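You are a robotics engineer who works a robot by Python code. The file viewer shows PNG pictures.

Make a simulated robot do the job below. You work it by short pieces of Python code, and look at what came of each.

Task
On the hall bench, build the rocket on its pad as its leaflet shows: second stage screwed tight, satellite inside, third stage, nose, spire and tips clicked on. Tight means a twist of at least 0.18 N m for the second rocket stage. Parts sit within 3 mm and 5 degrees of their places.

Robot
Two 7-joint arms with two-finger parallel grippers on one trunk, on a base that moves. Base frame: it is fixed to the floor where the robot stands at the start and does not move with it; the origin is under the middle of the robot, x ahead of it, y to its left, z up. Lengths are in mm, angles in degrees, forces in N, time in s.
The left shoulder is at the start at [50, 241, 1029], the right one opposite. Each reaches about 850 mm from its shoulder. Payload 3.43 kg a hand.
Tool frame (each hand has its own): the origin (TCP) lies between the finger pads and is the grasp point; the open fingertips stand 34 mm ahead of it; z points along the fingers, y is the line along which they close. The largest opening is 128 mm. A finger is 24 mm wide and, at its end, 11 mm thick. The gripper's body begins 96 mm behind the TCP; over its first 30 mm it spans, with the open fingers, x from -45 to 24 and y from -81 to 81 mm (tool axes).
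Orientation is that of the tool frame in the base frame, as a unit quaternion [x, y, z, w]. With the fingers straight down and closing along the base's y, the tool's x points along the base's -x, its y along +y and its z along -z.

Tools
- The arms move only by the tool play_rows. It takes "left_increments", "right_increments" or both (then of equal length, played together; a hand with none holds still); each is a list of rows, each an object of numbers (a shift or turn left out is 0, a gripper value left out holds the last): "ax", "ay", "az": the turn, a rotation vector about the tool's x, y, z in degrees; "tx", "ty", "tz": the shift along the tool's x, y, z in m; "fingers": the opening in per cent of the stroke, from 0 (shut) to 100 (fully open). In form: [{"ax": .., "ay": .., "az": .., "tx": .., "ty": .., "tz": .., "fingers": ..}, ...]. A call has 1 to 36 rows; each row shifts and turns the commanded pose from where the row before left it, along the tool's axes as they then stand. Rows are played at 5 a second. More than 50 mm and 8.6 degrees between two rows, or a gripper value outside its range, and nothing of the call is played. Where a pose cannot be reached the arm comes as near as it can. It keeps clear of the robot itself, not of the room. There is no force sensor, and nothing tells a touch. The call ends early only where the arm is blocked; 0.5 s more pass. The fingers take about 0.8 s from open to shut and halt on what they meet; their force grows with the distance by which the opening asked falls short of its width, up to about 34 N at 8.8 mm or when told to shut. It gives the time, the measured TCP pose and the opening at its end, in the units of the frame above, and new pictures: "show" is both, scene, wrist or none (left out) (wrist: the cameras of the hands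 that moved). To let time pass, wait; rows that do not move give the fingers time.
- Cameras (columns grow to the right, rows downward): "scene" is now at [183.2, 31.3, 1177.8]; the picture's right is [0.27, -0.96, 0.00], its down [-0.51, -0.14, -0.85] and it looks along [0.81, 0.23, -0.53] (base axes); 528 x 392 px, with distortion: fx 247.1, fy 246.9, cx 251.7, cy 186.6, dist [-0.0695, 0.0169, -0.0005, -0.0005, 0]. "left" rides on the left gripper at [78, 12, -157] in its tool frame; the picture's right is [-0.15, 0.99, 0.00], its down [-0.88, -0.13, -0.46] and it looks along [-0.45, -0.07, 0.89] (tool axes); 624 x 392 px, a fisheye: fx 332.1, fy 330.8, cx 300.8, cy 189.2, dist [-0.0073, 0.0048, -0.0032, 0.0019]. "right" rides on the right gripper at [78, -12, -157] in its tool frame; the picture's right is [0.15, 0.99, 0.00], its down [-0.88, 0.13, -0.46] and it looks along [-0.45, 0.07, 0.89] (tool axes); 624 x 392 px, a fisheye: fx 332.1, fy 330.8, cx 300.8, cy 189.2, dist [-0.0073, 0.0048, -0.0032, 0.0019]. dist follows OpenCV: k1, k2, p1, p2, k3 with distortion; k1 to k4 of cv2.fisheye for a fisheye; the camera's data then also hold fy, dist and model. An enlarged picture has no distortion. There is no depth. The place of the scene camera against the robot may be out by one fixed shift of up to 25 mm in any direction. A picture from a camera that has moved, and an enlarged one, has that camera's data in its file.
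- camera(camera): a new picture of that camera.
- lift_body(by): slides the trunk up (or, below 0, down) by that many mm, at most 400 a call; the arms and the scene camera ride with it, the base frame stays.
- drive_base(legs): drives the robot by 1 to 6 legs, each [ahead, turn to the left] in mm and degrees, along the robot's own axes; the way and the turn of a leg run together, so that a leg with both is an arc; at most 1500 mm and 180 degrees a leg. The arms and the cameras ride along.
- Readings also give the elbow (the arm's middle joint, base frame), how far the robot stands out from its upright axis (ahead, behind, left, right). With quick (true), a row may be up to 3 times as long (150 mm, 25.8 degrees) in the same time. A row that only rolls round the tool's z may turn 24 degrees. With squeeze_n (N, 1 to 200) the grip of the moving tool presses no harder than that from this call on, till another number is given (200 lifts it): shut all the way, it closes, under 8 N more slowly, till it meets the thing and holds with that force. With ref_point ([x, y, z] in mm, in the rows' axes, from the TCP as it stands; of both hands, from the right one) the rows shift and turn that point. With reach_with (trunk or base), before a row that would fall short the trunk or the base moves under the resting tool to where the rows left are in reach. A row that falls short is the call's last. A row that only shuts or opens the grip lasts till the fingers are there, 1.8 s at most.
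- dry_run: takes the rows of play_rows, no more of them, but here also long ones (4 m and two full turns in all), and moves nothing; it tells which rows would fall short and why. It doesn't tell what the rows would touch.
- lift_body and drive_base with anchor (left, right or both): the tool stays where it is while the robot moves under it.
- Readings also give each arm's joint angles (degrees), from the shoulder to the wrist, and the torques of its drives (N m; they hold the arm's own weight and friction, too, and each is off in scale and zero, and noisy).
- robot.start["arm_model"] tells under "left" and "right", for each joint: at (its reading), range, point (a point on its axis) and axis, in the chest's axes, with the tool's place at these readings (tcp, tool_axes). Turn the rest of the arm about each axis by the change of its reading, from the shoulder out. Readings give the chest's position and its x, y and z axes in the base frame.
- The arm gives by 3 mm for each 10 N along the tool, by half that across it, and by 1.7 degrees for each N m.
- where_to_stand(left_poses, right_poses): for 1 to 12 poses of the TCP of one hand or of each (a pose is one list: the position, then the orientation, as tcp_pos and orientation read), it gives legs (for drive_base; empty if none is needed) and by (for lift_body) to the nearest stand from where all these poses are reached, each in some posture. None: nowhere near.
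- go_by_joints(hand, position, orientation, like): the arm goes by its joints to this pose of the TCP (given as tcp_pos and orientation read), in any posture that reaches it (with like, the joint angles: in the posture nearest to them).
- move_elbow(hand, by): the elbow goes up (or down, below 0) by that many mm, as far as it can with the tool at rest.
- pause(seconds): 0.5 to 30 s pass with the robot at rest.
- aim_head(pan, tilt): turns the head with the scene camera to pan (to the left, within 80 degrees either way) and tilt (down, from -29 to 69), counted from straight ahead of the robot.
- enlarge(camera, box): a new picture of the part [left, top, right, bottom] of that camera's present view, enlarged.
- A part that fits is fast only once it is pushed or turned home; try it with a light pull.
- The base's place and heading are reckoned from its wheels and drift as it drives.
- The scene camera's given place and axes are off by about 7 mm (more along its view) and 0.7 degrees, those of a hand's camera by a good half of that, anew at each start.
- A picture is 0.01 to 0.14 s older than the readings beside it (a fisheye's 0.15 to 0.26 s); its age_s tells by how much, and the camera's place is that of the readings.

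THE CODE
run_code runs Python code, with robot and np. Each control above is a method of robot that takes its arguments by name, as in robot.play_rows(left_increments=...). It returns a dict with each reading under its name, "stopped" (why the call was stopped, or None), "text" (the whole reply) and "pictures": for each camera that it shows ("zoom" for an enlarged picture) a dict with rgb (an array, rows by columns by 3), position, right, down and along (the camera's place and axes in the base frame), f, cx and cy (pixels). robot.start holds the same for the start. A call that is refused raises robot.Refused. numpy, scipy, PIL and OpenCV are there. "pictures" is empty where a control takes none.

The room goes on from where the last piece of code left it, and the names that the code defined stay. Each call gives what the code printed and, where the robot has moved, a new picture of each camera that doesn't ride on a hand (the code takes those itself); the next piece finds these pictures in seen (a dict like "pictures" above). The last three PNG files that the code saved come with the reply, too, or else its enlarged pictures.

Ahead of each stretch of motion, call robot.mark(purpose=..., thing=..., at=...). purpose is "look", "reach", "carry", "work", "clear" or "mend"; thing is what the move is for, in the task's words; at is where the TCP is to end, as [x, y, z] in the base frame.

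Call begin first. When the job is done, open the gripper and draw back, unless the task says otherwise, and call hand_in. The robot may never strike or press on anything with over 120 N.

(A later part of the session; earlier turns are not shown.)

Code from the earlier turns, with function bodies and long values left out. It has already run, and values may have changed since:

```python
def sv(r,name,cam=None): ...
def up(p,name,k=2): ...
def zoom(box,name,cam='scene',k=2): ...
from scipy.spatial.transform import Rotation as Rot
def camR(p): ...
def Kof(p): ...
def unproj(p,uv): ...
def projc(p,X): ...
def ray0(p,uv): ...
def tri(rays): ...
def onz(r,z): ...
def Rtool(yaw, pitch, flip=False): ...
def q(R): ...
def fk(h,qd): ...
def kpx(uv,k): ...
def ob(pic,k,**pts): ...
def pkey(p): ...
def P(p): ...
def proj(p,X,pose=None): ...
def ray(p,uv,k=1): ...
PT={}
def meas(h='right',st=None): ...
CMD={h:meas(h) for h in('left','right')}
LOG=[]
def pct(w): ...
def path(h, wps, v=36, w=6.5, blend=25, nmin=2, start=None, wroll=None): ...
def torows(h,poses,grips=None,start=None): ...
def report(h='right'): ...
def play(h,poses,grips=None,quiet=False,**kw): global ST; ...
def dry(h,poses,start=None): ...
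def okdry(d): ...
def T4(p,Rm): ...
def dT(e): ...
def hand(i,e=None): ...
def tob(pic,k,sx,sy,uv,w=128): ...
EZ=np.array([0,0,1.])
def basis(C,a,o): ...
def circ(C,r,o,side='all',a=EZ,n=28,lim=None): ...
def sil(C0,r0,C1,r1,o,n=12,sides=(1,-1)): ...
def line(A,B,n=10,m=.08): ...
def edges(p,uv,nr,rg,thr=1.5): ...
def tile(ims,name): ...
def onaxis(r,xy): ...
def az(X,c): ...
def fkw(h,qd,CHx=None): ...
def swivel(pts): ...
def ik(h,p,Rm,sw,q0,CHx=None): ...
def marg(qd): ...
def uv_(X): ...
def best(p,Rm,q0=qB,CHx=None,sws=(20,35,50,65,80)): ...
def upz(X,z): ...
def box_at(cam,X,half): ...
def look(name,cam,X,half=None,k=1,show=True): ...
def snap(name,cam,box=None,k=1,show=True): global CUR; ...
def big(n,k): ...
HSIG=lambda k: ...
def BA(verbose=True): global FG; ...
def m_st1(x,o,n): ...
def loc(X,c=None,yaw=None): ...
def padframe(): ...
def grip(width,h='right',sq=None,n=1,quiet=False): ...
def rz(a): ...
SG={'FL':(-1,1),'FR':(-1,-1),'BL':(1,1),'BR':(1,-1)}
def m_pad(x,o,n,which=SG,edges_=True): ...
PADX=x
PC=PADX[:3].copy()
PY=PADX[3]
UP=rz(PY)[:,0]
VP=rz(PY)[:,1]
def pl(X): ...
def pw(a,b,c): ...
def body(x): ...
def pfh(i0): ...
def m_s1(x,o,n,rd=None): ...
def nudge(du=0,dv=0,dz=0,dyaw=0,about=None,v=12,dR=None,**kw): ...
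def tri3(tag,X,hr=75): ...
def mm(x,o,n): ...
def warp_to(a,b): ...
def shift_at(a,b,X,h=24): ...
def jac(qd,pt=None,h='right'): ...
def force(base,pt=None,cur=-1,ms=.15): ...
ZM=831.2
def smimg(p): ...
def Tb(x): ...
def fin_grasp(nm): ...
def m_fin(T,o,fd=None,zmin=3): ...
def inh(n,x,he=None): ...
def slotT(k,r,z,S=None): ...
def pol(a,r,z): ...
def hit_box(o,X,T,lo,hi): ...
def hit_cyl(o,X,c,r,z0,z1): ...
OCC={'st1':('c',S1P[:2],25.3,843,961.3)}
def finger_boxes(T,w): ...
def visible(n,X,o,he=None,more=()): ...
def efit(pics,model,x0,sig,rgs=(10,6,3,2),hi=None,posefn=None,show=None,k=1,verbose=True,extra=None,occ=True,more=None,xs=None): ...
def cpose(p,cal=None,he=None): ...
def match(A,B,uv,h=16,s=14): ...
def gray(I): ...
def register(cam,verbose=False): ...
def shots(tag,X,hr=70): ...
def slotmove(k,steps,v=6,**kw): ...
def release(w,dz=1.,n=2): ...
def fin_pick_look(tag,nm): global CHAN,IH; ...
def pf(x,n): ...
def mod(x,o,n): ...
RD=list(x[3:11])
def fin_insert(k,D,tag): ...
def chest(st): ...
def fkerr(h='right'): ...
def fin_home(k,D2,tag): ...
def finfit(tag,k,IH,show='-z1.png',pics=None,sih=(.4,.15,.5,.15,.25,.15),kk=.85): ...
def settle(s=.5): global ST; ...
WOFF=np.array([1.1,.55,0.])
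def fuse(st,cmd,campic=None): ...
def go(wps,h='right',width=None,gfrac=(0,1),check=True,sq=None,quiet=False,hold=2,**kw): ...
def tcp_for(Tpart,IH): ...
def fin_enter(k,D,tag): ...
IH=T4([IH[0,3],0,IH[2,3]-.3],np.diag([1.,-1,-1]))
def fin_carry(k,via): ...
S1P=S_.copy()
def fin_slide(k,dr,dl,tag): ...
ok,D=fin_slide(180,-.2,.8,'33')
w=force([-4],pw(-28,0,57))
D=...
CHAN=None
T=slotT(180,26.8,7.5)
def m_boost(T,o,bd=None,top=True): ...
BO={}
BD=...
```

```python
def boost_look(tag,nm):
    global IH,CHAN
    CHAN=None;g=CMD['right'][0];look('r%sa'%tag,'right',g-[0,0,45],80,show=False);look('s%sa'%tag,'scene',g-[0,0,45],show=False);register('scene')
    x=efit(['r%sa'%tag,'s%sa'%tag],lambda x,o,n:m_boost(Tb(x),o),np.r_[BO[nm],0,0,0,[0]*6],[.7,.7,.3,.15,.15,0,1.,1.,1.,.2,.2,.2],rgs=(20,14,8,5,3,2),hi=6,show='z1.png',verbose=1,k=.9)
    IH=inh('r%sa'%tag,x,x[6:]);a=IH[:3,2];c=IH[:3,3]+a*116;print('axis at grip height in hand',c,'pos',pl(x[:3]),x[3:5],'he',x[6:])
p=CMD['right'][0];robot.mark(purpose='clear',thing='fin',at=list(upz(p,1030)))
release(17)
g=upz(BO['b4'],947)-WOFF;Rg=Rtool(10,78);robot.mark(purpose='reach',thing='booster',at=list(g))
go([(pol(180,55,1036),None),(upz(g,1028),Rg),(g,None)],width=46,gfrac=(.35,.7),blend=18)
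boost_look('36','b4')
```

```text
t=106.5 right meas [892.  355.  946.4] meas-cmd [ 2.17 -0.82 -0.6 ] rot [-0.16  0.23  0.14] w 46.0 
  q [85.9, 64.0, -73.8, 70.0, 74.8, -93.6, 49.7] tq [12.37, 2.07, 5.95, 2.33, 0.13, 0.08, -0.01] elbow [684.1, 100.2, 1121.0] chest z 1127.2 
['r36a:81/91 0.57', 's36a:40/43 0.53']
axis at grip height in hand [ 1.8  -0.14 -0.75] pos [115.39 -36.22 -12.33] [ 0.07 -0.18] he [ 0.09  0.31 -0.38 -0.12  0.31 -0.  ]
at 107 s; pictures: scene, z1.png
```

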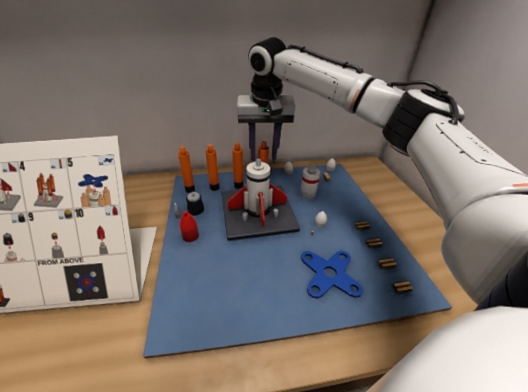

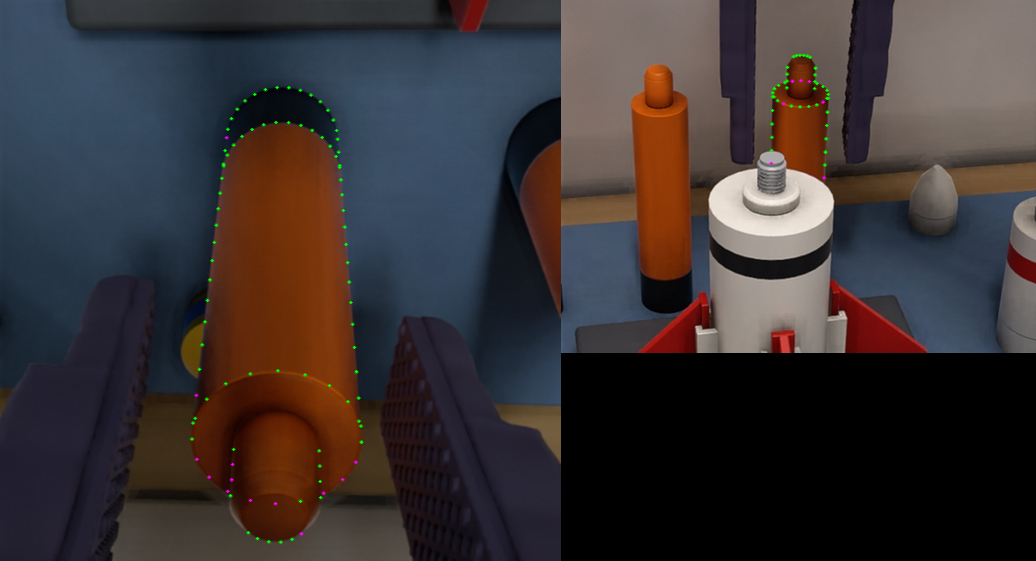

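```python
def tcp_axis(X,heading,pitch,IH):
    Rn=Rtool(heading,pitch);a=Rn@IH[:3,2];Rm=Rot.from_rotvec(np.cross(a,EZ)).as_matrix()@Rn;return np.array(X)-Rm@IH[:3,3]-WOFF,Rm
def pinpos(k,z): a,b=SG[k];return pw(a*PADX[4],b*PADX[4],z)
def m_top1(o,n,S=None):
    S=S1P if S is None else S;W=lambda z:np.r_[S[:2],PC[2]+z]
    return [circ(W(RD[6]),26.05,o,'all',n=36),circ(W(RD[4]),26.3,o,'near',n=14,lim=(-60,60)),circ(W(RD[5]),26.3,o,'near',n=14,lim=(-60,60))]
PLACED={}
def boostfit(tag,k,show='-z1.png',sih=(.3,.2,.4,.3,.3,0),pics=None):
    global CHAN
    CHAN=None;pics=pics or [c+tag+'a' for c in 'rsl']+['r'+tag+'b'];hp=P(pics[0])['hp']
    def Tf(x): return hand(hp,x[:6])@IH@dT(x[6:12])
    def mod(x,o,n):
        cs=[] if n[-1]=='b' else m_boost(Tf(x),o)
        return cs+(m_pad(PADX,o,n,[j for j in SG if j not in PLACED],n[-1]=='b') if P(n)['cam']=='right' else [])
    def more(x,n):
        T=Tf(x);return [('c',T[:3,3]+T[:3,2]*60,BD[0]-1.2,T[2,3]+.5,T[2,3]+BD[2]-.8)]
    x=efit(pics,mod,np.zeros(12),[1.,1.,1.,.2,.2,.2,*sih],rgs=(16,11,7,5,3,2),hi=0,show=show,k=.85,verbose=1,more=more)
    T=Tf(x);d=pl(T[:3,3])-pl(pinpos(k,0));tilt=np.degrees([T[:3,2]@UP,T[:3,2]@VP]);print('booster foot - pin (u,v,z)',d,'lean',tilt,'| he',x[:6],'ih',x[6:11]);return d,T
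def shots(tag,X,hr=70,XS=None):
    look('r%sa'%tag,'right',X,hr,show=False);look('r%sb'%tag,'right',upz(PC,850),140,show=False);look('s%sa'%tag,'scene',X if XS is None else XS,show=False);look('l%sa'%tag,'left',X if XS is None else XS,show=False);register('scene');register('left')
grip(0,sq=25)
hv,Rh=tcp_axis(pinpos('BR',23.5),PY-45,78,IH);p=CMD['right'][0]
robot.mark(purpose='carry',thing='booster',at=list(hv-[0,0,23.5]))
go([(upz(p,hv[2]+10),None),(hv+[0,0,10],Rh),(hv,Rh)],v=25,blend=10)
shots('37',pinpos('BR',75),85);d,T_=boostfit('37','BR')
```

```text
t=108.2 right meas [891.9 355.2 946.3] meas-cmd [ 2.07 -0.62 -0.7 ] rot [-0.05  0.24  0.15] w 26.9 
  q [85.8, 64.0, -73.8, 70.1, 74.8, -93.6, 49.8] tq [12.46, 2.01, 5.86, 2.27, 0.09, 0.01, 0.01] elbow [682.1, 101.8, 1121.2] chest z 1127.2 
t=110.5 right meas [816.8 327.9 983.4] meas-cmd [-0.52 -1.33  1.07] rot [ 0.01 -0.25  0.01] w 26.9 
  q [88.7, 68.2, -72.4, 87.6, 77.0, -108.2, 97.7] tq [11.34, 1.61, 5.89, 1.78, 0.07, -0.09, -0.04] elbow [681.3, 78.7, 1131.1] chest z 1127.1 
['r37a:47/61 0.55', 's37a:27/29 0.67', 'l37a:0/0 0.00', 'r37b:70/82 0.56']
booster foot - pin (u,v,z) [-0.14 -0.5  24.46] lean [-0.23 -0.17] | he [-0.75 -0.23  0.   -0.   -0.04 -0.11] ih [ 0.01 -0.05  0.45  0.03  0.16]
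at 111 s; pictures: scene, z1.png
```

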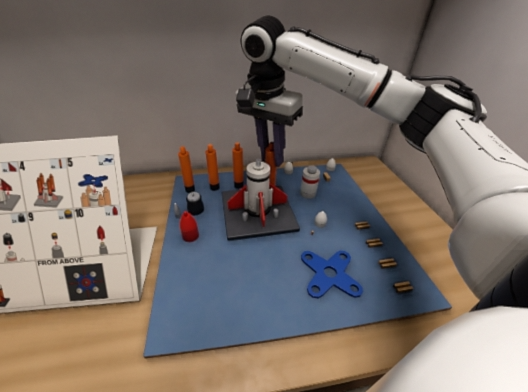

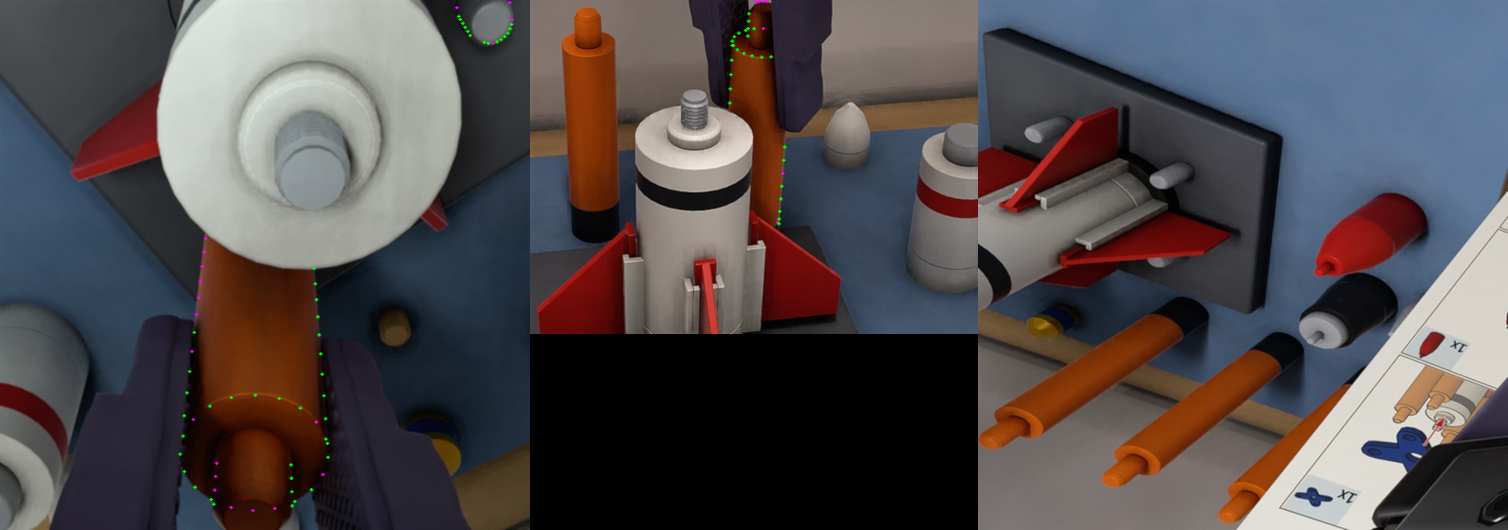

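```python
def boost_down(k,d,tag):
    b0=len(LOG)-1;nudge(-d[0],-d[1],15-d[2],v=4,hold=1,quiet=True);w=force([b0],pinpos(k,17))
    if w[2]>4: print('BLOCKED');report();return False
    nudge(0,0,-16,v=7);w=force([b0],pinpos(k,10));shots(tag,pinpos(k,60),85);d,T=boostfit(tag,k);return d[2]<1.5
ok=boost_down('BR',d,'38');print(ok)
```

```text
force on hand (u,v,z) N [ 0.17 -0.1   0.53] moment [-0.05  0.1   0.06] dtq [-0.58  0.67  0.3   0.45  0.01  0.1   0.1 ]
t=113.1 right meas [816.6 330.5 960.6] meas-cmd [-0.69  0.75  3.74] rot [ 0.12 -0.28  0.02] w 26.9 
  q [85.7, 68.8, -72.9, 88.5, 76.4, -105.1, 98.4] tq [8.74, 1.65, 4.36, 1.6, 0.3, 0.08, 0.05] elbow [679.6, 74.6, 1123.6] chest z 1128.3 
force on hand (u,v,z) N [-0.25 -0.19  6.08] moment [-0.03  0.01  0.07] dtq [-2.6   0.04 -1.53 -0.18  0.23  0.17  0.09]
['r38a:42/51 0.62', 's38a:20/24 0.45', 'l38a:0/0 0.00', 'r38b:69/78 0.52']
booster foot - pin (u,v,z) [0.39 0.65 1.02] lean [-0.51 -0.05] | he [-1.05 -0.19  0.06  0.06 -0.16 -0.01] ih [ 0.08 -0.04  0.05  0.1   0.02]
True
at 113 s; pictures: scene, z1.png
```

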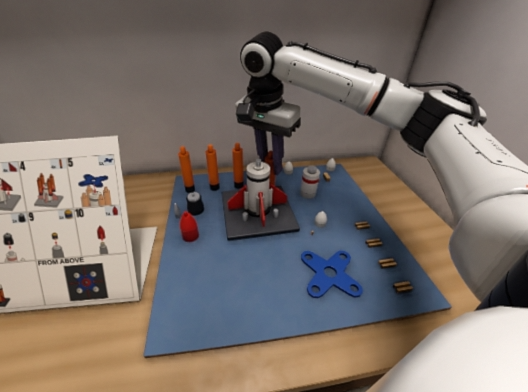

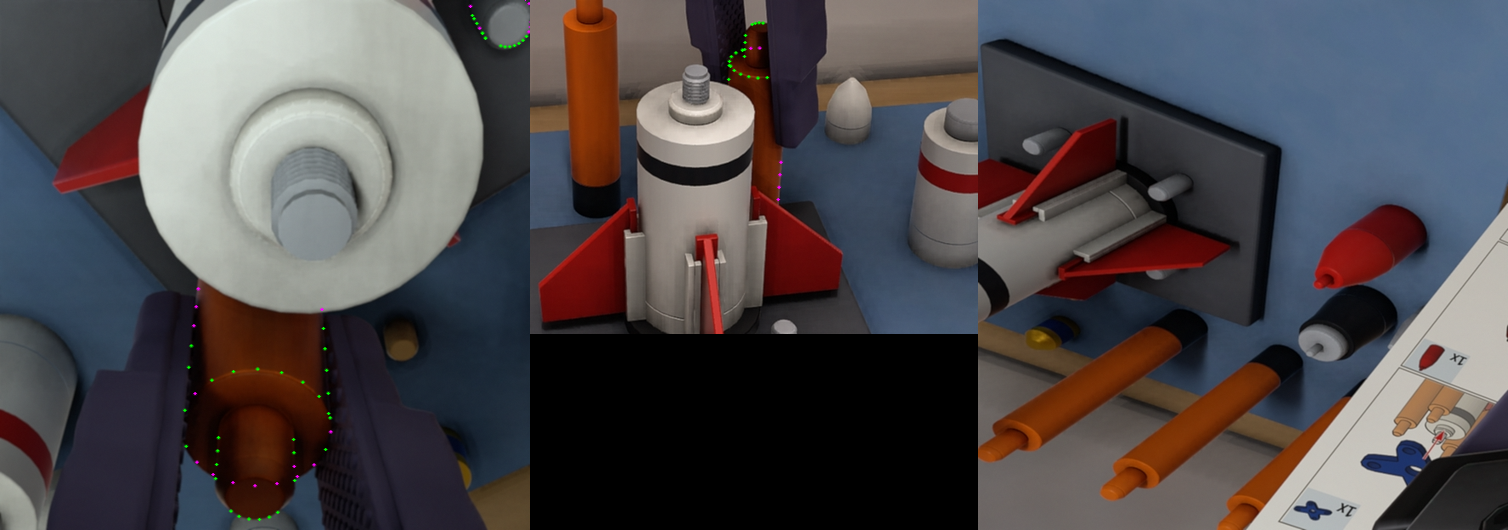

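```python
def boost_next(k_done,nm,heading,pitch,tag,via=()):
    PLACED[k_done]=1;OCC['bo'+k_done]=('c',pinpos(k_done,0),13.,843,961.5)
    p=CMD['right'][0];robot.mark(purpose='clear',thing='booster',at=list(upz(p,1032)))
    release(42,1.5)
    g=upz(BO[nm],947)-WOFF*.5;Rg=Rtool(heading,pitch);robot.mark(purpose='reach',thing='booster',at=list(g))
    go([(upz(p,1036),None)]+list(via)+[(upz(g,1030),Rg),(g,None)],width=46,gfrac=(.35,.7),blend=16)
    boost_look(tag,nm)
boost_next('BR','b3',28,78,'39')
```

```text
t=117.5 right meas [869.9 423.  947.3] meas-cmd [-0.03  0.17  0.3 ] rot [-0.03  0.04 -0.18] w 45.4 
  q [89.4, 56.5, -78.5, 66.4, 78.1, -90.4, 36.6] tq [13.18, 1.73, 5.86, 2.21, 0.16, 0.17, 0.01] elbow [685.0, 141.4, 1126.9] chest z 1126.1 
['r39a:75/89 0.57', 's39a:89/89 0.50']
axis at grip height in hand [ 1.07 -0.53 -0.11] pos [116.98  33.71 -12.59] [ 0.03 -0.17] he [-0.88  0.35 -0.68 -0.23  0.23 -0.  ]
at 118 s; pictures: scene, z1.png
```

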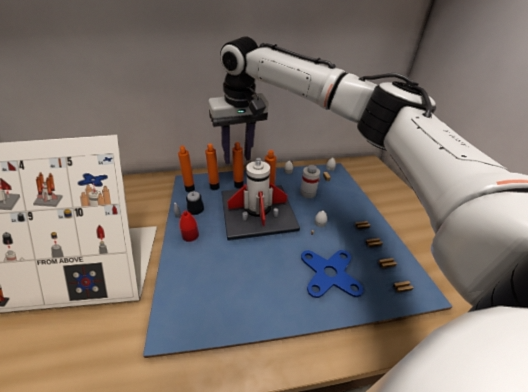

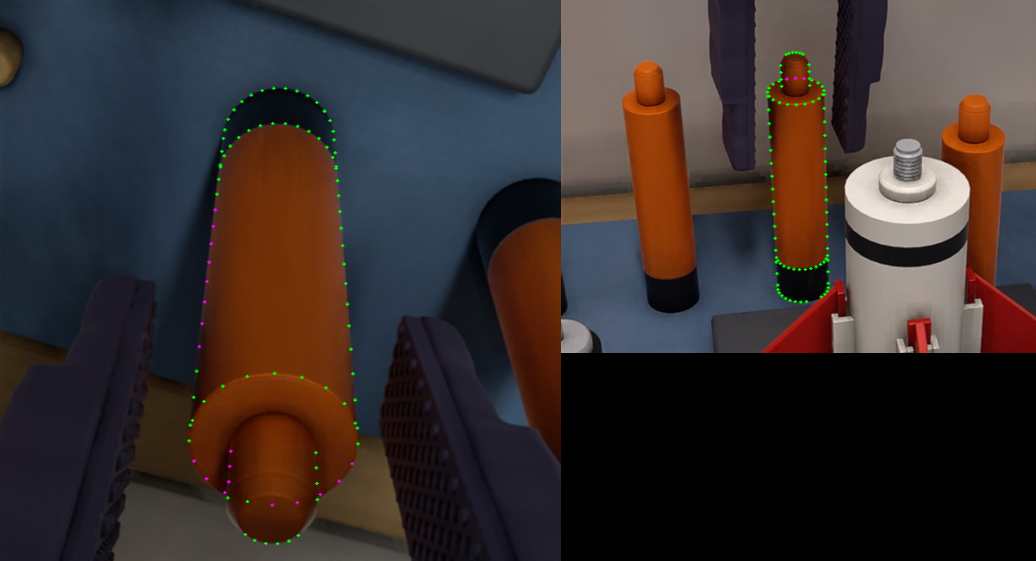

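```python
def center_ih(IH):
    a=IH[:3,2].copy();a[1]=0;a/=np.linalg.norm(a);yv=np.array([0,1.,0]);return T4([IH[0,3],0,IH[2,3]],np.c_[np.cross(yv,a),yv,a])
def boost_carry(k,heading,pitch,tag,via=None,zl=10):
    global IH
    grip(0,sq=25,quiet=True);IH=center_ih(IH)
    hv,Rh=tcp_axis(pinpos(k,23.5),heading,pitch,IH);p=CMD['right'][0]
    robot.mark(purpose='carry',thing='booster',at=list(hv-[0,0,23.5]))
    go([(upz(p,hv[2]+zl),None)]+(via or [])+[(hv+[0,0,zl],Rh),(hv,Rh)],v=28,blend=10)
    shots(tag,pinpos(k,75),85);return boostfit(tag,k)[0]
d=boost_carry('BL',PY+45,78,'40')
if np.hypot(*d[:2])<2: ok=boost_down('BL',d,'41');print(ok)
```

```text
t=121.0 right meas [792.2 401.4 983.5] meas-cmd [-0.23  0.88  0.68] rot [-0.04  0.16  0.09] w 26.6 
  q [91.2, 66.8, -75.4, 86.8, 87.5, -94.7, 11.5] tq [12.26, 0.81, 6.47, 1.59, 0.21, 0.02, 0.06] elbow [678.8, 83.2, 1134.5] chest z 1125.6 
['r40a:50/60 0.64', 's40a:39/39 0.47', 'l40a:27/39 0.72', 'r40b:49/52 0.56']
booster foot - pin (u,v,z) [-0.33  1.05 23.39] lean [0.47 0.16] | he [-0.11  0.27 -0.91 -0.22  0.07  0.2 ] ih [ 0.58 -0.03  0.12  0.03  0.08]
force on hand (u,v,z) N [-0.25  0.02  1.29] moment [-0.11  0.04 -0.04] dtq [-0.78  0.96 -0.06  0.29 -0.01  0.16 -0.04]
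t=123.4 right meas [793.8 399.7 960.9] meas-cmd [0.72 0.07 2.47] rot [0.23 0.19 0.  ] w 26.6 
  q [88.3, 67.8, -75.8, 87.8, 86.9, -91.4, 11.5] tq [9.4, 1.4, 4.81, 1.45, -0.47, 0.19, 0.04] elbow [679.9, 77.8, 1126.4] chest z 1125.9 
force on hand (u,v,z) N [-2.17 -0.02  6.54] moment [0.01 0.08 0.01] dtq [-2.86  0.59 -1.66 -0.14 -0.68  0.17 -0.02]
['r41a:47/53 0.65', 's41a:23/24 0.52', 'l41a:14/28 0.56', 'r41b:47/49 0.53']
booster foot - pin (u,v,z) [-0.19  0.08  0.14] lean [ 0.34 -0.02] | he [-0.9   0.56 -0.58 -0.26 -0.03  0.1 ] ih [ 0.4  -0.   -0.18  0.06  0.02]
True
at 123 s; pictures: scene, z1.png
```

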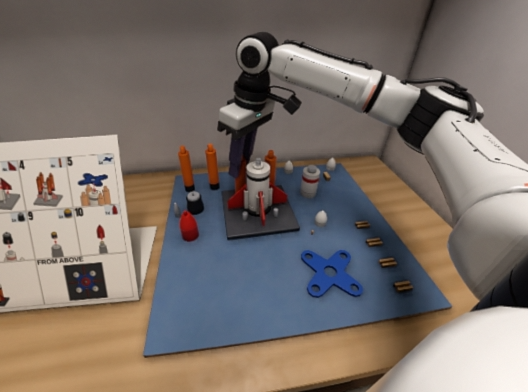

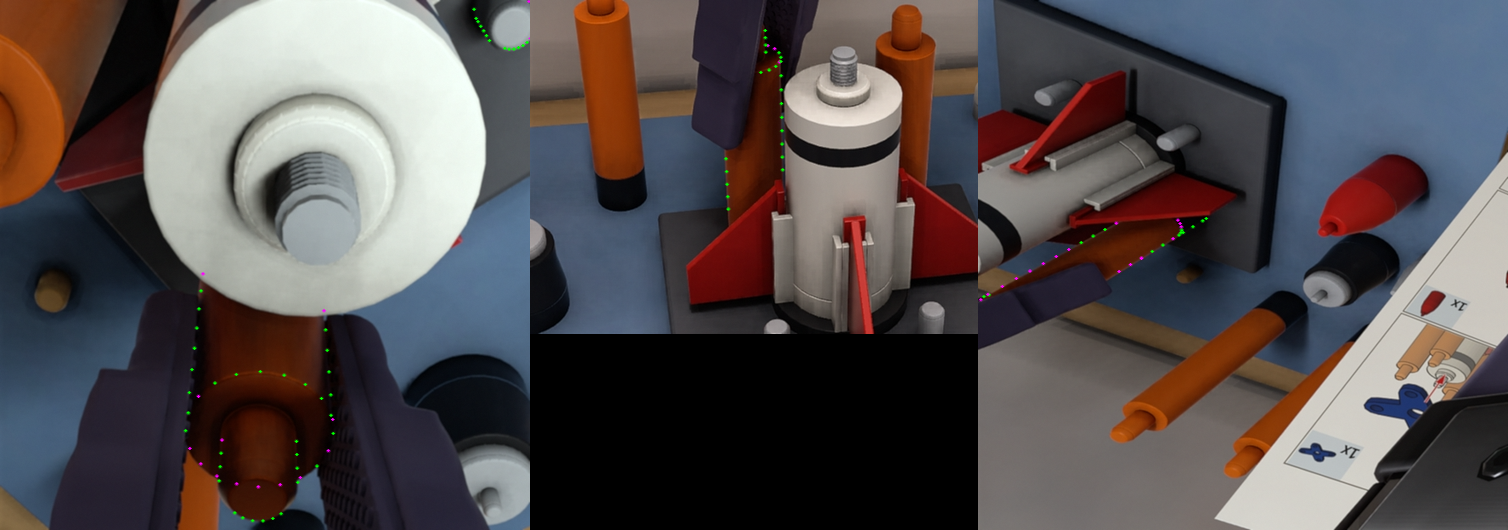

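```python
boost_next('BL','b2',36,75,'42')
```

```text
t=126.9 right meas [849.9 488.7 945.8] meas-cmd [ 0.52 -0.95 -1.2 ] rot [-0.05  0.    0.06] w 46.5 
  q [87.8, 48.8, -77.2, 63.7, 75.4, -86.9, 33.3] tq [15.59, 2.08, 5.71, 2.45, 0.16, 0.09, -0.04] elbow [679.6, 183.1, 1125.9] chest z 1131.3 
['r42a:85/87 0.56', 's42a:87/93 0.53']
axis at grip height in hand [ 0.87  0.33 -3.  ] pos [118.84 103.42 -12.34] [ 0.03 -0.21] he [-0.14  0.03 -1.9  -0.36  0.26 -0.  ]
at 127 s; pictures: scene, z1.png
```

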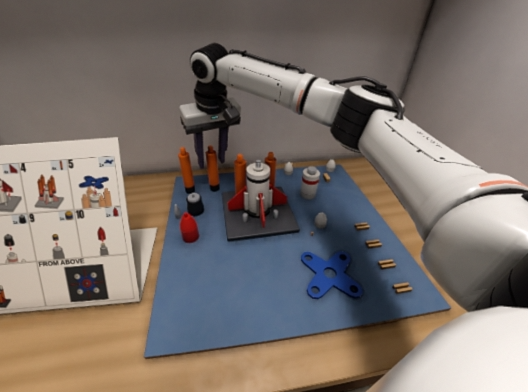

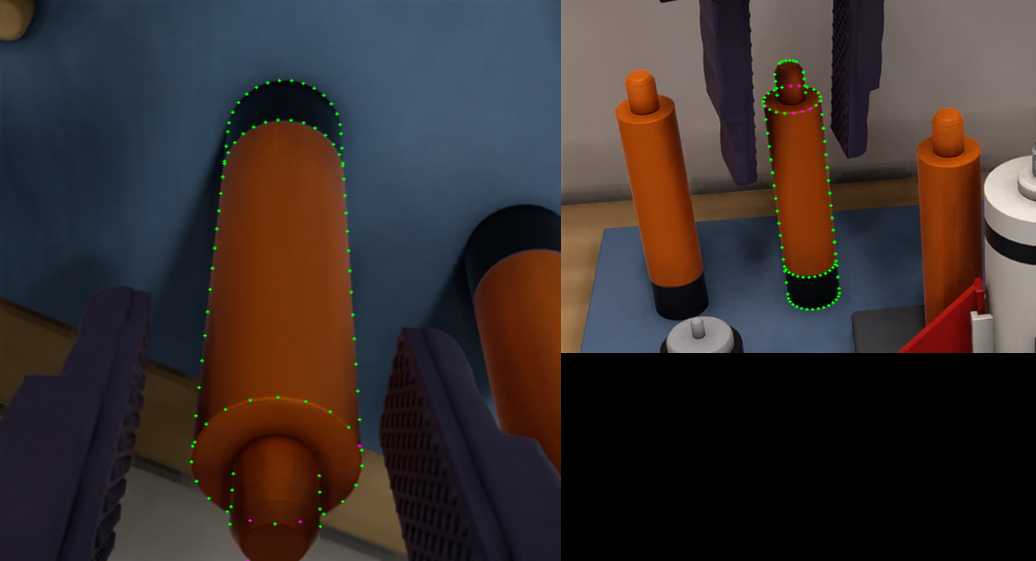

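```python
zt=1039
d=boost_carry('FR',PY+45,75,'43',via=[(pw(40,102,zt-PC[2]),Rtool(42,75)),(pw(-40,80,zt-PC[2]),Rtool(50,75)),(pw(-78,20,zt-PC[2]),Rtool(57,75)),(pw(-68,-25,zt-PC[2]),Rtool(62,75))],zl=58)
if np.hypot(*d[:2])<2.5: ok=boost_down('FR',d,'44');print(ok)
```

```text
t=133.4 right meas [745.7 307.6 978.9] meas-cmd [-0.95 -0.18 -1.11] rot [ 0.14  0.07 -0.08] w 26.6 
  q [85.1, 88.5, -70.0, 111.0, 91.7, -90.1, 14.6] tq [7.52, 2.37, 6.41, 0.92, 0.27, 0.07, 0.01] elbow [644.8, -29.8, 1132.4] chest z 1129.1 
['r43a:92/101 0.49', 's43a:31/38 0.56', 'l43a:16/21 0.69', 'r43b:38/56 0.58']
booster foot - pin (u,v,z) [ 1.24  1.16 20.29] lean [-0.02 -0.04] | he [ 0.3   0.88 -2.24  0.1  -0.19  0.27] ih [ 0.03 -0.29 -0.31  0.04  0.27]
force on hand (u,v,z) N [-0.45 -0.63  1.79] moment [0.05 0.04 0.  ] dtq [-0.59 -0.41 -0.29  0.19 -0.08  0.13  0.  ]
t=135.7 right meas [745.8 306.3 958.7] meas-cmd [-0.05  0.02 -0.02] rot [ 0.2  -0.03 -0.09] w 26.6 
  q [82.8, 89.7, -71.5, 112.2, 90.7, -86.4, 14.6] tq [6.02, 2.86, 5.27, 1.06, 0.24, 0.04, 0.0] elbow [640.9, -30.4, 1132.1] chest z 1129.2 
force on hand (u,v,z) N [-0.37 -0.06  3.9 ] moment [-0.06  0.04 -0.  ] dtq [-1.5   0.49 -1.14  0.14 -0.03 -0.03 -0.01]
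['r44a:83/90 0.59', 's44a:44/58 0.66', 'l44a:15/24 0.53', 'r44b:30/40 0.50']
booster foot - pin (u,v,z) [-1.15  0.63  0.74] lean [ 0.17 -0.16] | he [-0.4   1.05 -2.3   0.07  0.03 -0.12] ih [-0.09 -0.21 -0.05  0.08  0.28]
True
at 136 s; pictures: scene, z1.png
```

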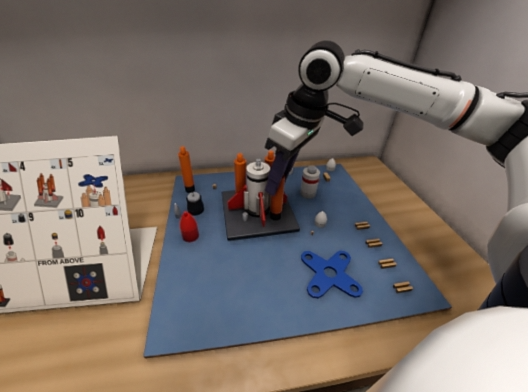

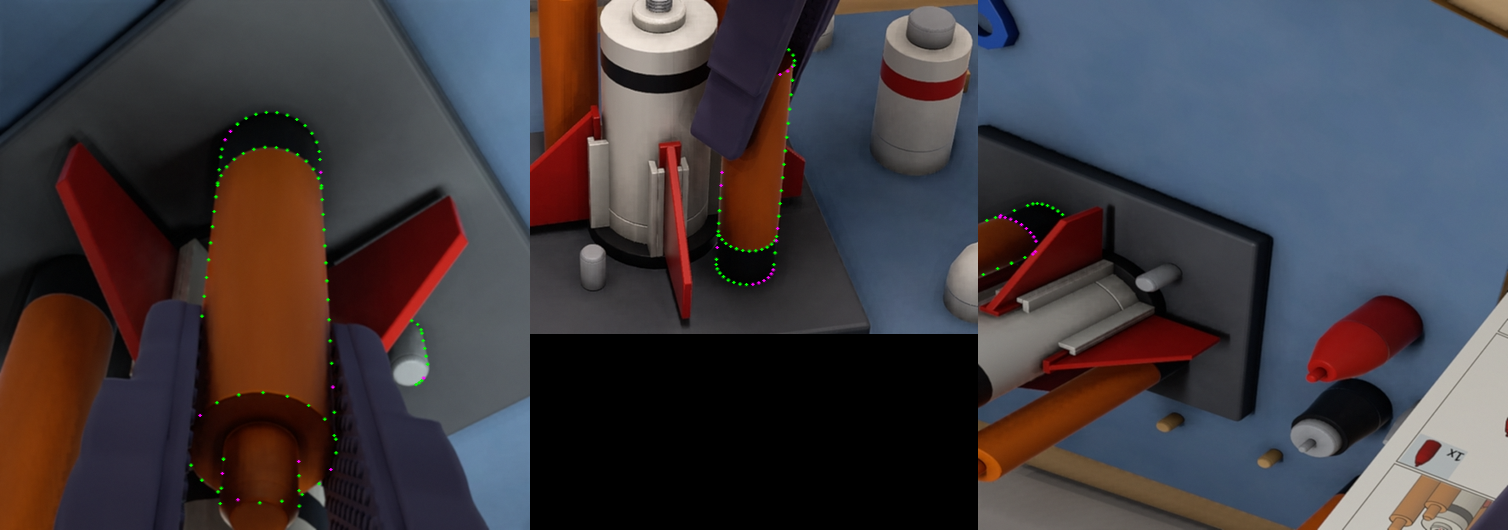

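```python
boost_next('FR','b1',42,72,'45')
```

```text
t=139.6 right meas [828.3 556.4 946.4] meas-cmd [ 0.12  0.27 -0.6 ] rot [-0.06 -0.12 -0.16] w 46.9 
  q [88.1, 39.7, -77.0, 57.7, 73.0, -83.7, 30.8] tq [16.69, 1.77, 5.52, 2.64, 0.14, 0.12, -0.01] elbow [666.2, 231.6, 1127.4] chest z 1130.2 
['r45a:83/85 0.58', 's45a:86/92 0.53']
axis at grip height in hand [-0.43  0.44 -0.86] pos [120.8  173.18 -12.45] [-0.05 -0.05] he [-0.12 -0.68 -0.94 -0.28  0.08 -0.  ]
at 140 s; pictures: scene, z1.png
```

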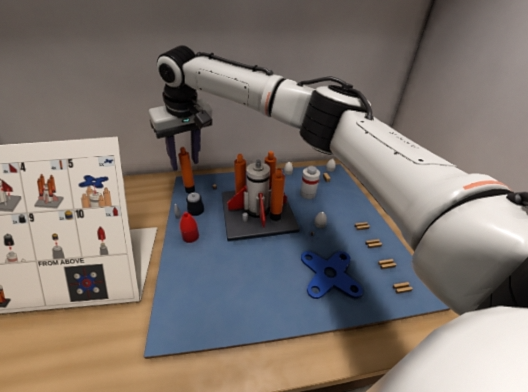

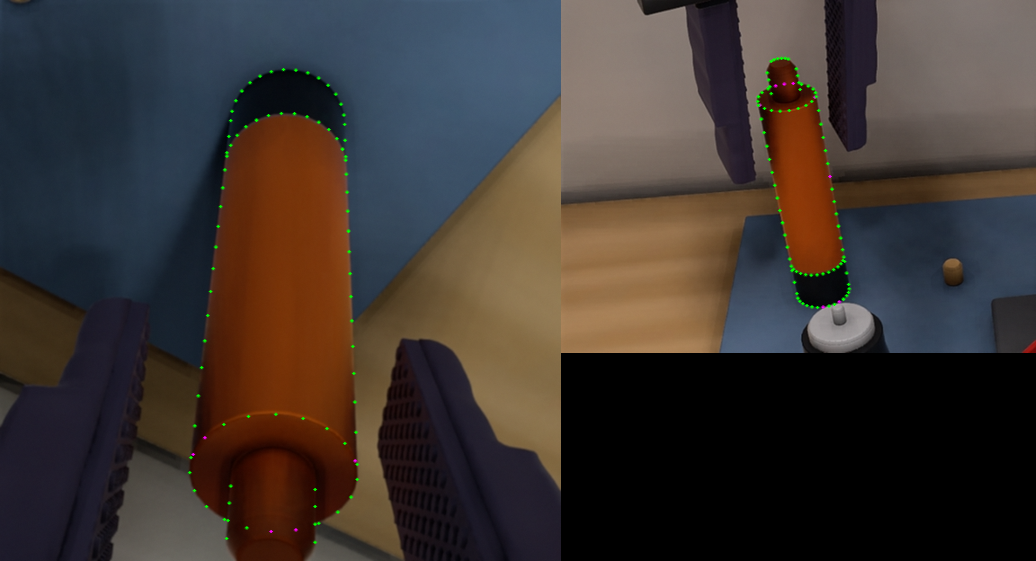

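```python
d=boost_carry('FL',PY-42,72,'46',via=[(pw(25,112,zt-PC[2]),Rtool(15,72)),(pw(-35,68,zt-PC[2]),Rtool(-15,72))],zl=58)
if np.hypot(*d[:2])<2.5: ok=boost_down('FL',d,'47');print(ok)
```

```text
t=145.1 right meas [723.3 375.3 980.6] meas-cmd [ 1.09 -0.72 -1.16] rot [0.01 0.15 0.26] w 26.9 
  q [107.7, 61.8, -98.0, 104.5, 84.5, -104.3, 118.7] tq [11.75, -0.63, 6.27, 0.69, 0.07, -0.31, -0.04] elbow [682.3, 107.1, 1172.8] chest z 1127.2 
['r46a:69/88 0.58', 's46a:38/45 0.36', 'l46a:36/44 0.61', 'r46b:42/42 0.45']
booster foot - pin (u,v,z) [ 0.27 -0.27 22.55] lean [ 0.06 -0.32] | he [-0.46 -0.26 -0.03  0.06 -0.01  0.03] ih [ 0.15  0.09 -0.06  0.19  0.11]
force on hand (u,v,z) N [-0.68 -0.03  1.34] moment [0.08 0.07 0.04] dtq [-0.58 -0.38 -0.29 -0.03 -0.25  0.01  0.07]
t=147.5 right meas [721.1 376.6 960.3] meas-cmd [-0.77  0.41  2.1 ] rot [-0.15 -0.05  0.25] w 26.9 
  q [105.3, 62.1, -98.6, 105.5, 82.8, -102.1, 119.7] tq [9.85, -0.69, 4.9, 0.8, 0.19, 0.04, 0.04] elbow [683.1, 108.4, 1169.8] chest z 1127.2 
force on hand (u,v,z) N [-0.54 -0.48  5.22] moment [0.02 0.04 0.04] dtq [-1.9  -0.06 -1.37  0.11  0.12  0.35  0.08]
['r47a:71/85 0.55', 's47a:48/62 0.46', 'l47a:37/54 0.54', 'r47b:28/37 0.18']
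booster foot - pin (u,v,z) [-0.37  0.42  0.97] lean [ 0.03 -0.23] | he [-0.21 -0.35 -0.84  0.14  0.06  0.03] ih [ 0.18 -0.03 -0.09  0.1   0.12]
True
at 148 s; pictures: scene, z1.png
```

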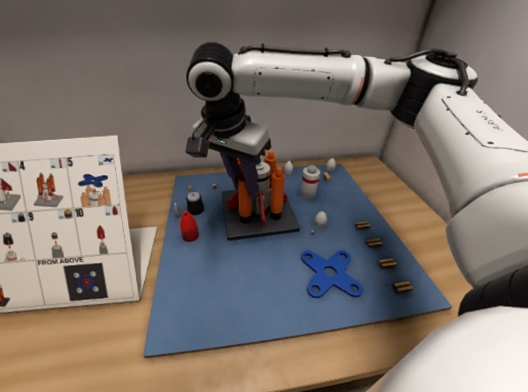

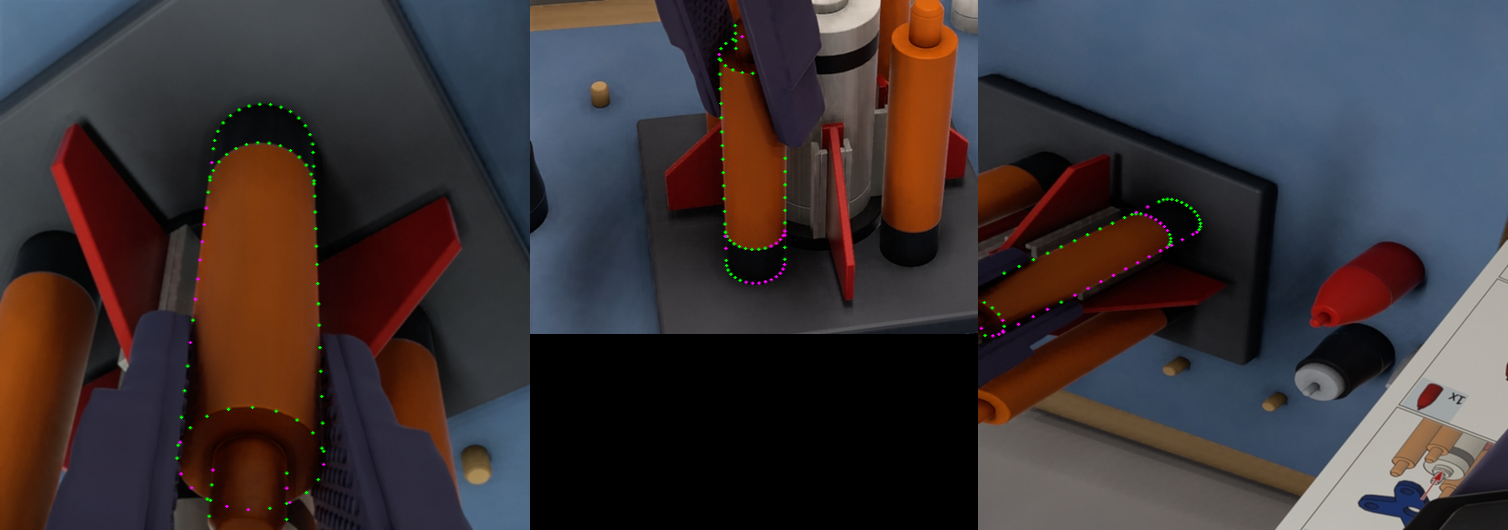

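```python
look('s47c','scene',PT['cC'],k=2)
CD=[52.,7.6,12.5,27.,45.,14.,5.]
def m_col(T,o,cd=None,outline=True):
    Rr,rh,rc,rw,xa,ya,th=CD if cd is None else cd;W=lambda *p:T[:3,3]+T[:3,:3]@np.array(p,float);a=T[:3,2];cs=[circ(W(0,0,0),rc,o,'all',a,n=24)];oc=T[:3,:3].T@(o-T[:3,3])
    for k in range(4):
        Rk=rz(90*k);cs.append(circ(W(*Rk@[Rr,0,0]),rh,o,'all',a,n=16))
        if outline:
            for g in(1,-1):
                A=Rk@[rw*.7071,g*rw*.7071,0];B=Rk@[xa,g*ya,0];nrm=Rk@[.2,g,0];cs.append(line(W(*A),W(*B),7))
                if (oc-A)@nrm>.45*oc[2]: cs.append(line(W(*A-[0,0,th]),W(*B-[0,0,th]),7,.2))
    return cs
d=PT['cBL']-PT['cFR'];e=PT['cFL']-PT['cBR'];yw=(np.degrees(np.arctan2(d[1],d[0]))+np.degrees(np.arctan2(e[1],e[0]))-90)/2;print(yw,np.linalg.norm(d)/2,np.linalg.norm(e)/2)
c=PT['cC'];Tc=T4(c,rz(yw))
for uv in[(349,61),(419,210),(293,283),(220,138),(480,2),(527,133),(560,60),(462,335),(360,390)]: print((np.linalg.inv(Tc)@np.r_[onz(ray('r4b',uv),c[2]),1])[:2],end=' ')
```

```text
54.44196003897997 51.91834202665594 52.02389689748951
[-18.59  18.79] [19.15 19.16] [ 19.31 -19.05] [-18.77 -18.94] [-14.84  53.79] [16.08 52.08] [ 5.34 66.38] [51.5  15.66] [ 51.26 -15.89]
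at 148 s; pictures: s47c.png
```

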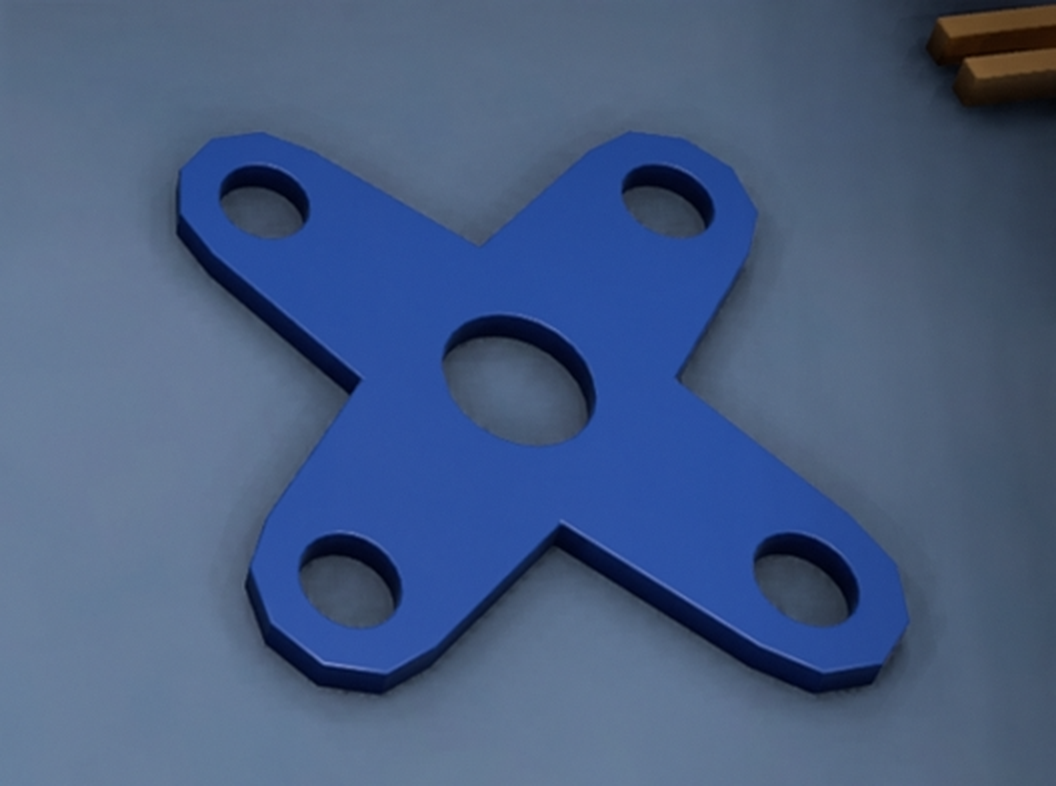

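```python
CD=[52.,7.6,12.5,26.9,50.,15.9,5.5]
x=efit(['s47c'],lambda x,o,n:m_col(Tb(x),o,x[6:]),[*c,0,0,yw]+CD,[3,3,3,0,0,1,0,.5,.5,.5,0,.5,1],rgs=(10,6,3,2),occ=False);CD=list(x[6:]);COL=x[:6];print('mat',x[2]-CD[6])
PLACED['FL']=1;OCC['boFL']=('c',pinpos('FL',0),13.,843,961.5)
p=CMD['right'][0];robot.mark(purpose='clear',thing='booster',at=list(upz(p,1032)))
release(42,1.5)
g=upz(COL,COL[2]+34+3)-WOFF*.5;Rg=Rtool(COL[5]-45,90);robot.mark(purpose='reach',thing='collar',at=list(g-[0,0,7]))
go([(upz(p,1036),None),(upz(p+(g-p)*.35,1030),Rtool(-5,82)),(upz(g,920),Rg),(g,None)],width=86,gfrac=(.3,.7),blend=16)
look('r48a','right',COL[:3],100,show=False);look('s48a','scene',COL[:3],show=False);register('scene')
x=efit(['r48a','s48a'],lambda x,o,n:m_col(Tb(x),o),np.r_[COL,[0]*6],[.7,.7,.7,.1,.1,.4,1.,1.,1.5,.2,.2,.2],rgs=(20,14,8,5,3,2),hi=6,show='z1.png',verbose=1,k=1.2)
IH=inh('r48a',x,x[6:]);print(IH,x)
```

```text
fit [612.83 185.64 835.79   0.     0.    54.32  52.     8.07  12.77  26.85  50.    16.08   6.25] 
 sd [0.42 0.15 0.57 0.   0.   0.06 0.   0.05 0.08 0.14 0.   0.11 0.2 ] ['s47c:158/158 0.28']
mat 829.536882292432
t=151.7 right meas [613.2 185.1 873.3] meas-cmd [ 0.92 -0.26  0.51] rot [0.23 0.02 0.2 ] w 85.5 
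  q [104.6, 110.3, -106.2, 139.8, 85.0, -92.1, 76.2] tq [1.48, -0.64, 4.64, 2.36, 0.23, 0.0, -0.03] elbow [575.6, -111.7, 1099.7] chest z 1127.6 
['r48a:123/144 0.53', 's48a:130/133 0.30']
[[-0.71  0.7   0.    0.34]
 [ 0.7   0.71  0.   -0.76]
 [-0.    0.01 -1.   37.94]
 [ 0.    0.    0.    1.  ]] [612.89 185.71 835.5    0.01  -0.11  54.35  -0.94   0.83   0.14  -0.04   0.05  -0.03]
at 152 s; pictures: scene, z1.png
```

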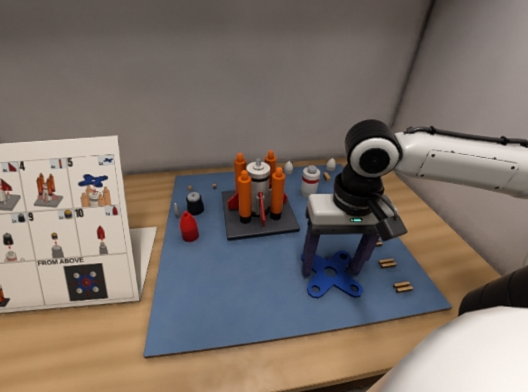

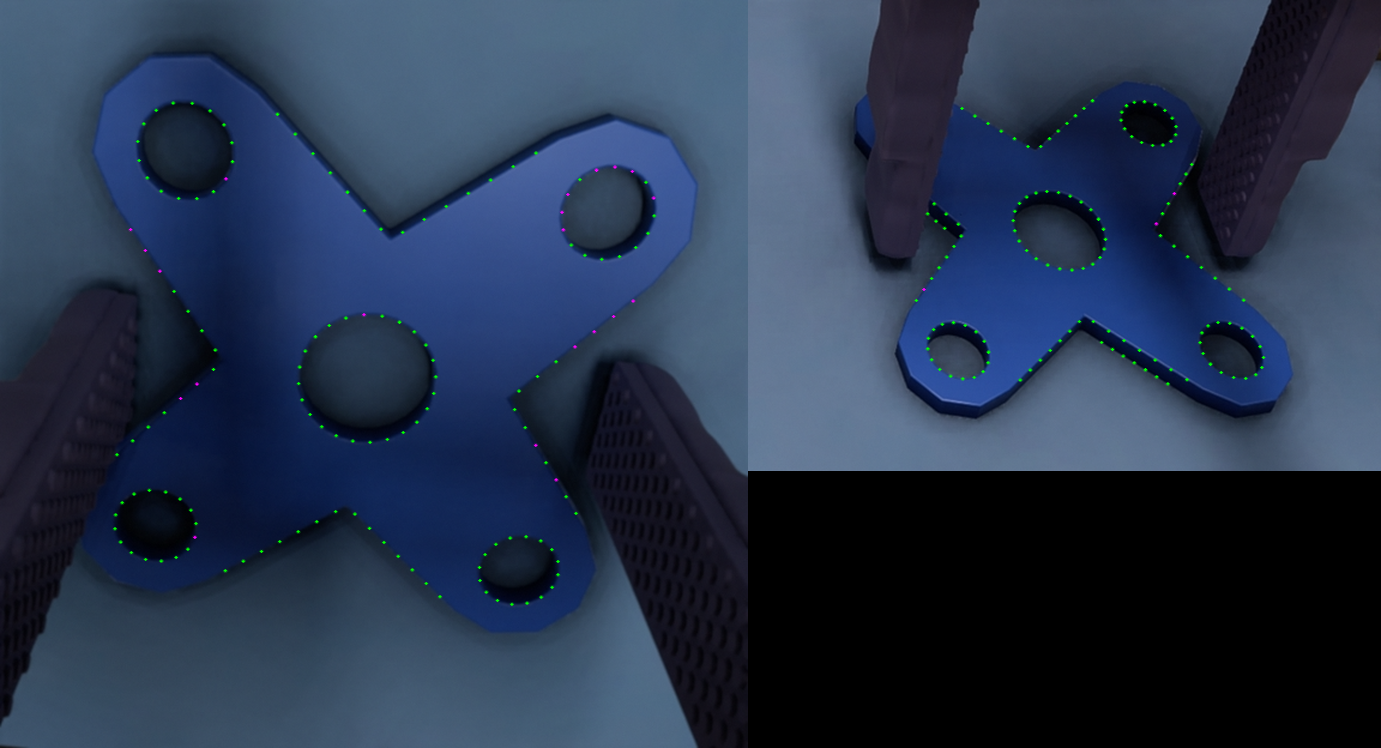

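```python
b0=len(LOG)-1
p,Rm=CMD['right'];go([(p+Rm@[.3,-.7,9.3],None)],v=5,check=False,hold=1);w=force([b0],CMD['right'][0]-[0,0,34])
if w[2]>2.5: nudge(0,0,.4+w[2]*.3)
grip(0,sq=22,n=2)
look('r49a','right',COL[:3],100,show=False);look('s49a','scene',COL[:3],show=False);register('scene')
x=efit(['r49a','s49a'],lambda x,o,n:m_col(Tb(x),o),np.r_[COL,[0]*6],[1,1,.5,.3,.3,1,1.,1.,1.5,.2,.2,.2],rgs=(20,14,8,5,3,2),hi=6,show='z1.png',verbose=1,k=1.)
IH=inh('r49a',x,x[6:]);print(IH,x)
```

```text
t=152.7 right meas [613.5 183.8 864. ] meas-cmd [ 1.4  -0.82  0.51] rot [0.23 0.02 0.2 ] w 85.5 
  q [103.4, 110.6, -107.5, 139.6, 83.3, -90.3, 75.9] tq [1.65, -0.39, 4.64, 2.53, 0.26, -0.1, -0.02] elbow [571.1, -114.8, 1100.8] chest z 1127.6 
force on hand (u,v,z) N [ 0.42  0.31 -0.85] moment [-0.01  0.03  0.01] dtq [ 0.17  0.25  0.    0.17  0.03 -0.1   0.01]
t=154.1 right meas [613.4 183.8 864.1] meas-cmd [ 1.3  -0.82  0.61] rot [ 0.35 -0.09  0.2 ] w 72.8 
  q [103.3, 110.6, -107.5, 139.7, 83.3, -90.2, 75.9] tq [1.57, -0.59, 4.13, 2.16, 0.27, -0.07, 0.03] elbow [571.1, -114.8, 1100.8] chest z 1127.6 
['r49a:114/134 0.57', 's49a:122/123 0.34']
[[-0.71  0.71  0.01 -0.11]
 [ 0.71  0.71  0.   -0.21]
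 [-0.    0.01 -1.   28.98]
 [ 0.    0.    0.    1.  ]] [613.4  184.78 835.62   0.08  -0.28  54.6   -0.92   0.09   0.63  -0.07  -0.01  -0.01]
at 154 s; pictures: scene, z1.png
```

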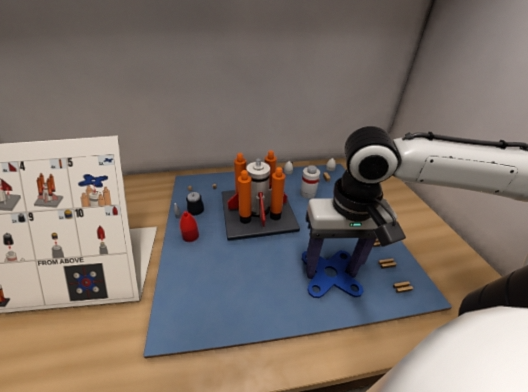

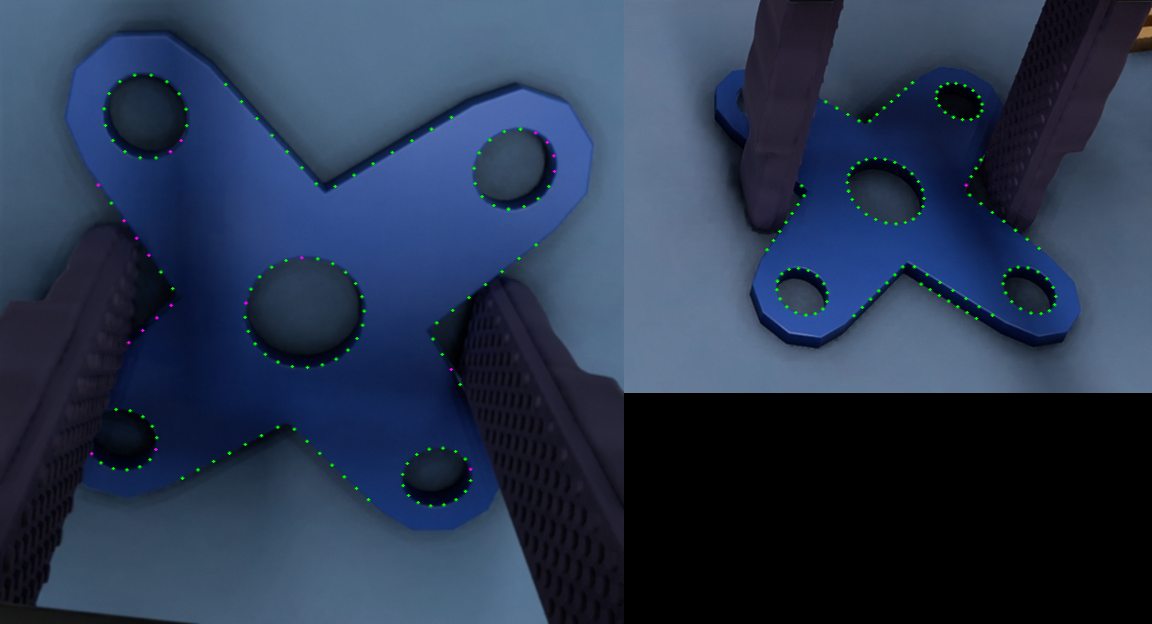

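```python
Tt=T4(np.r_[S1P[:2],PC[2]+148.5],rz(PY+45));hv,Rh=tcp_for(Tt,IH);hv=hv+WOFF*.5;p=CMD['right'][0];print(hv,np.degrees(Rot.from_matrix(Rh@Rtool(PY,90).T).as_rotvec()))
robot.mark(purpose='carry',thing='collar',at=list(hv-[0,0,23]))
wps=[(upz(p,930),None),(upz(p+(hv-p)*.25,1030),None),(hv+[0,0,14],Rh),(hv,Rh)]
print(dry('right',path('right',wps,v=30,blend=14))['text'])
go(wps,v=30,blend=14)
shots('50',pw(0,0,135),105);tile(['r50a',big('s50a',1.6)],'z1.png')
```

```text
[ 769.49  353.78 1020.69] [ 0.05  0.33 -0.03]
every row is in reach
t=157.4 right meas [ 770.6  353.4 1022.2] meas-cmd [ 1.11 -0.38  1.51] rot [-0.1   0.01  0.3 ] w 72.7 
  q [108.1, 66.6, -91.0, 85.0, 96.4, -106.2, 56.0] tq [11.67, -1.22, 6.29, 1.38, 0.26, -0.11, 0.07] elbow [678.1, 79.5, 1171.1] chest z 1129.2
at 157 s; pictures: scene, z1.png
```

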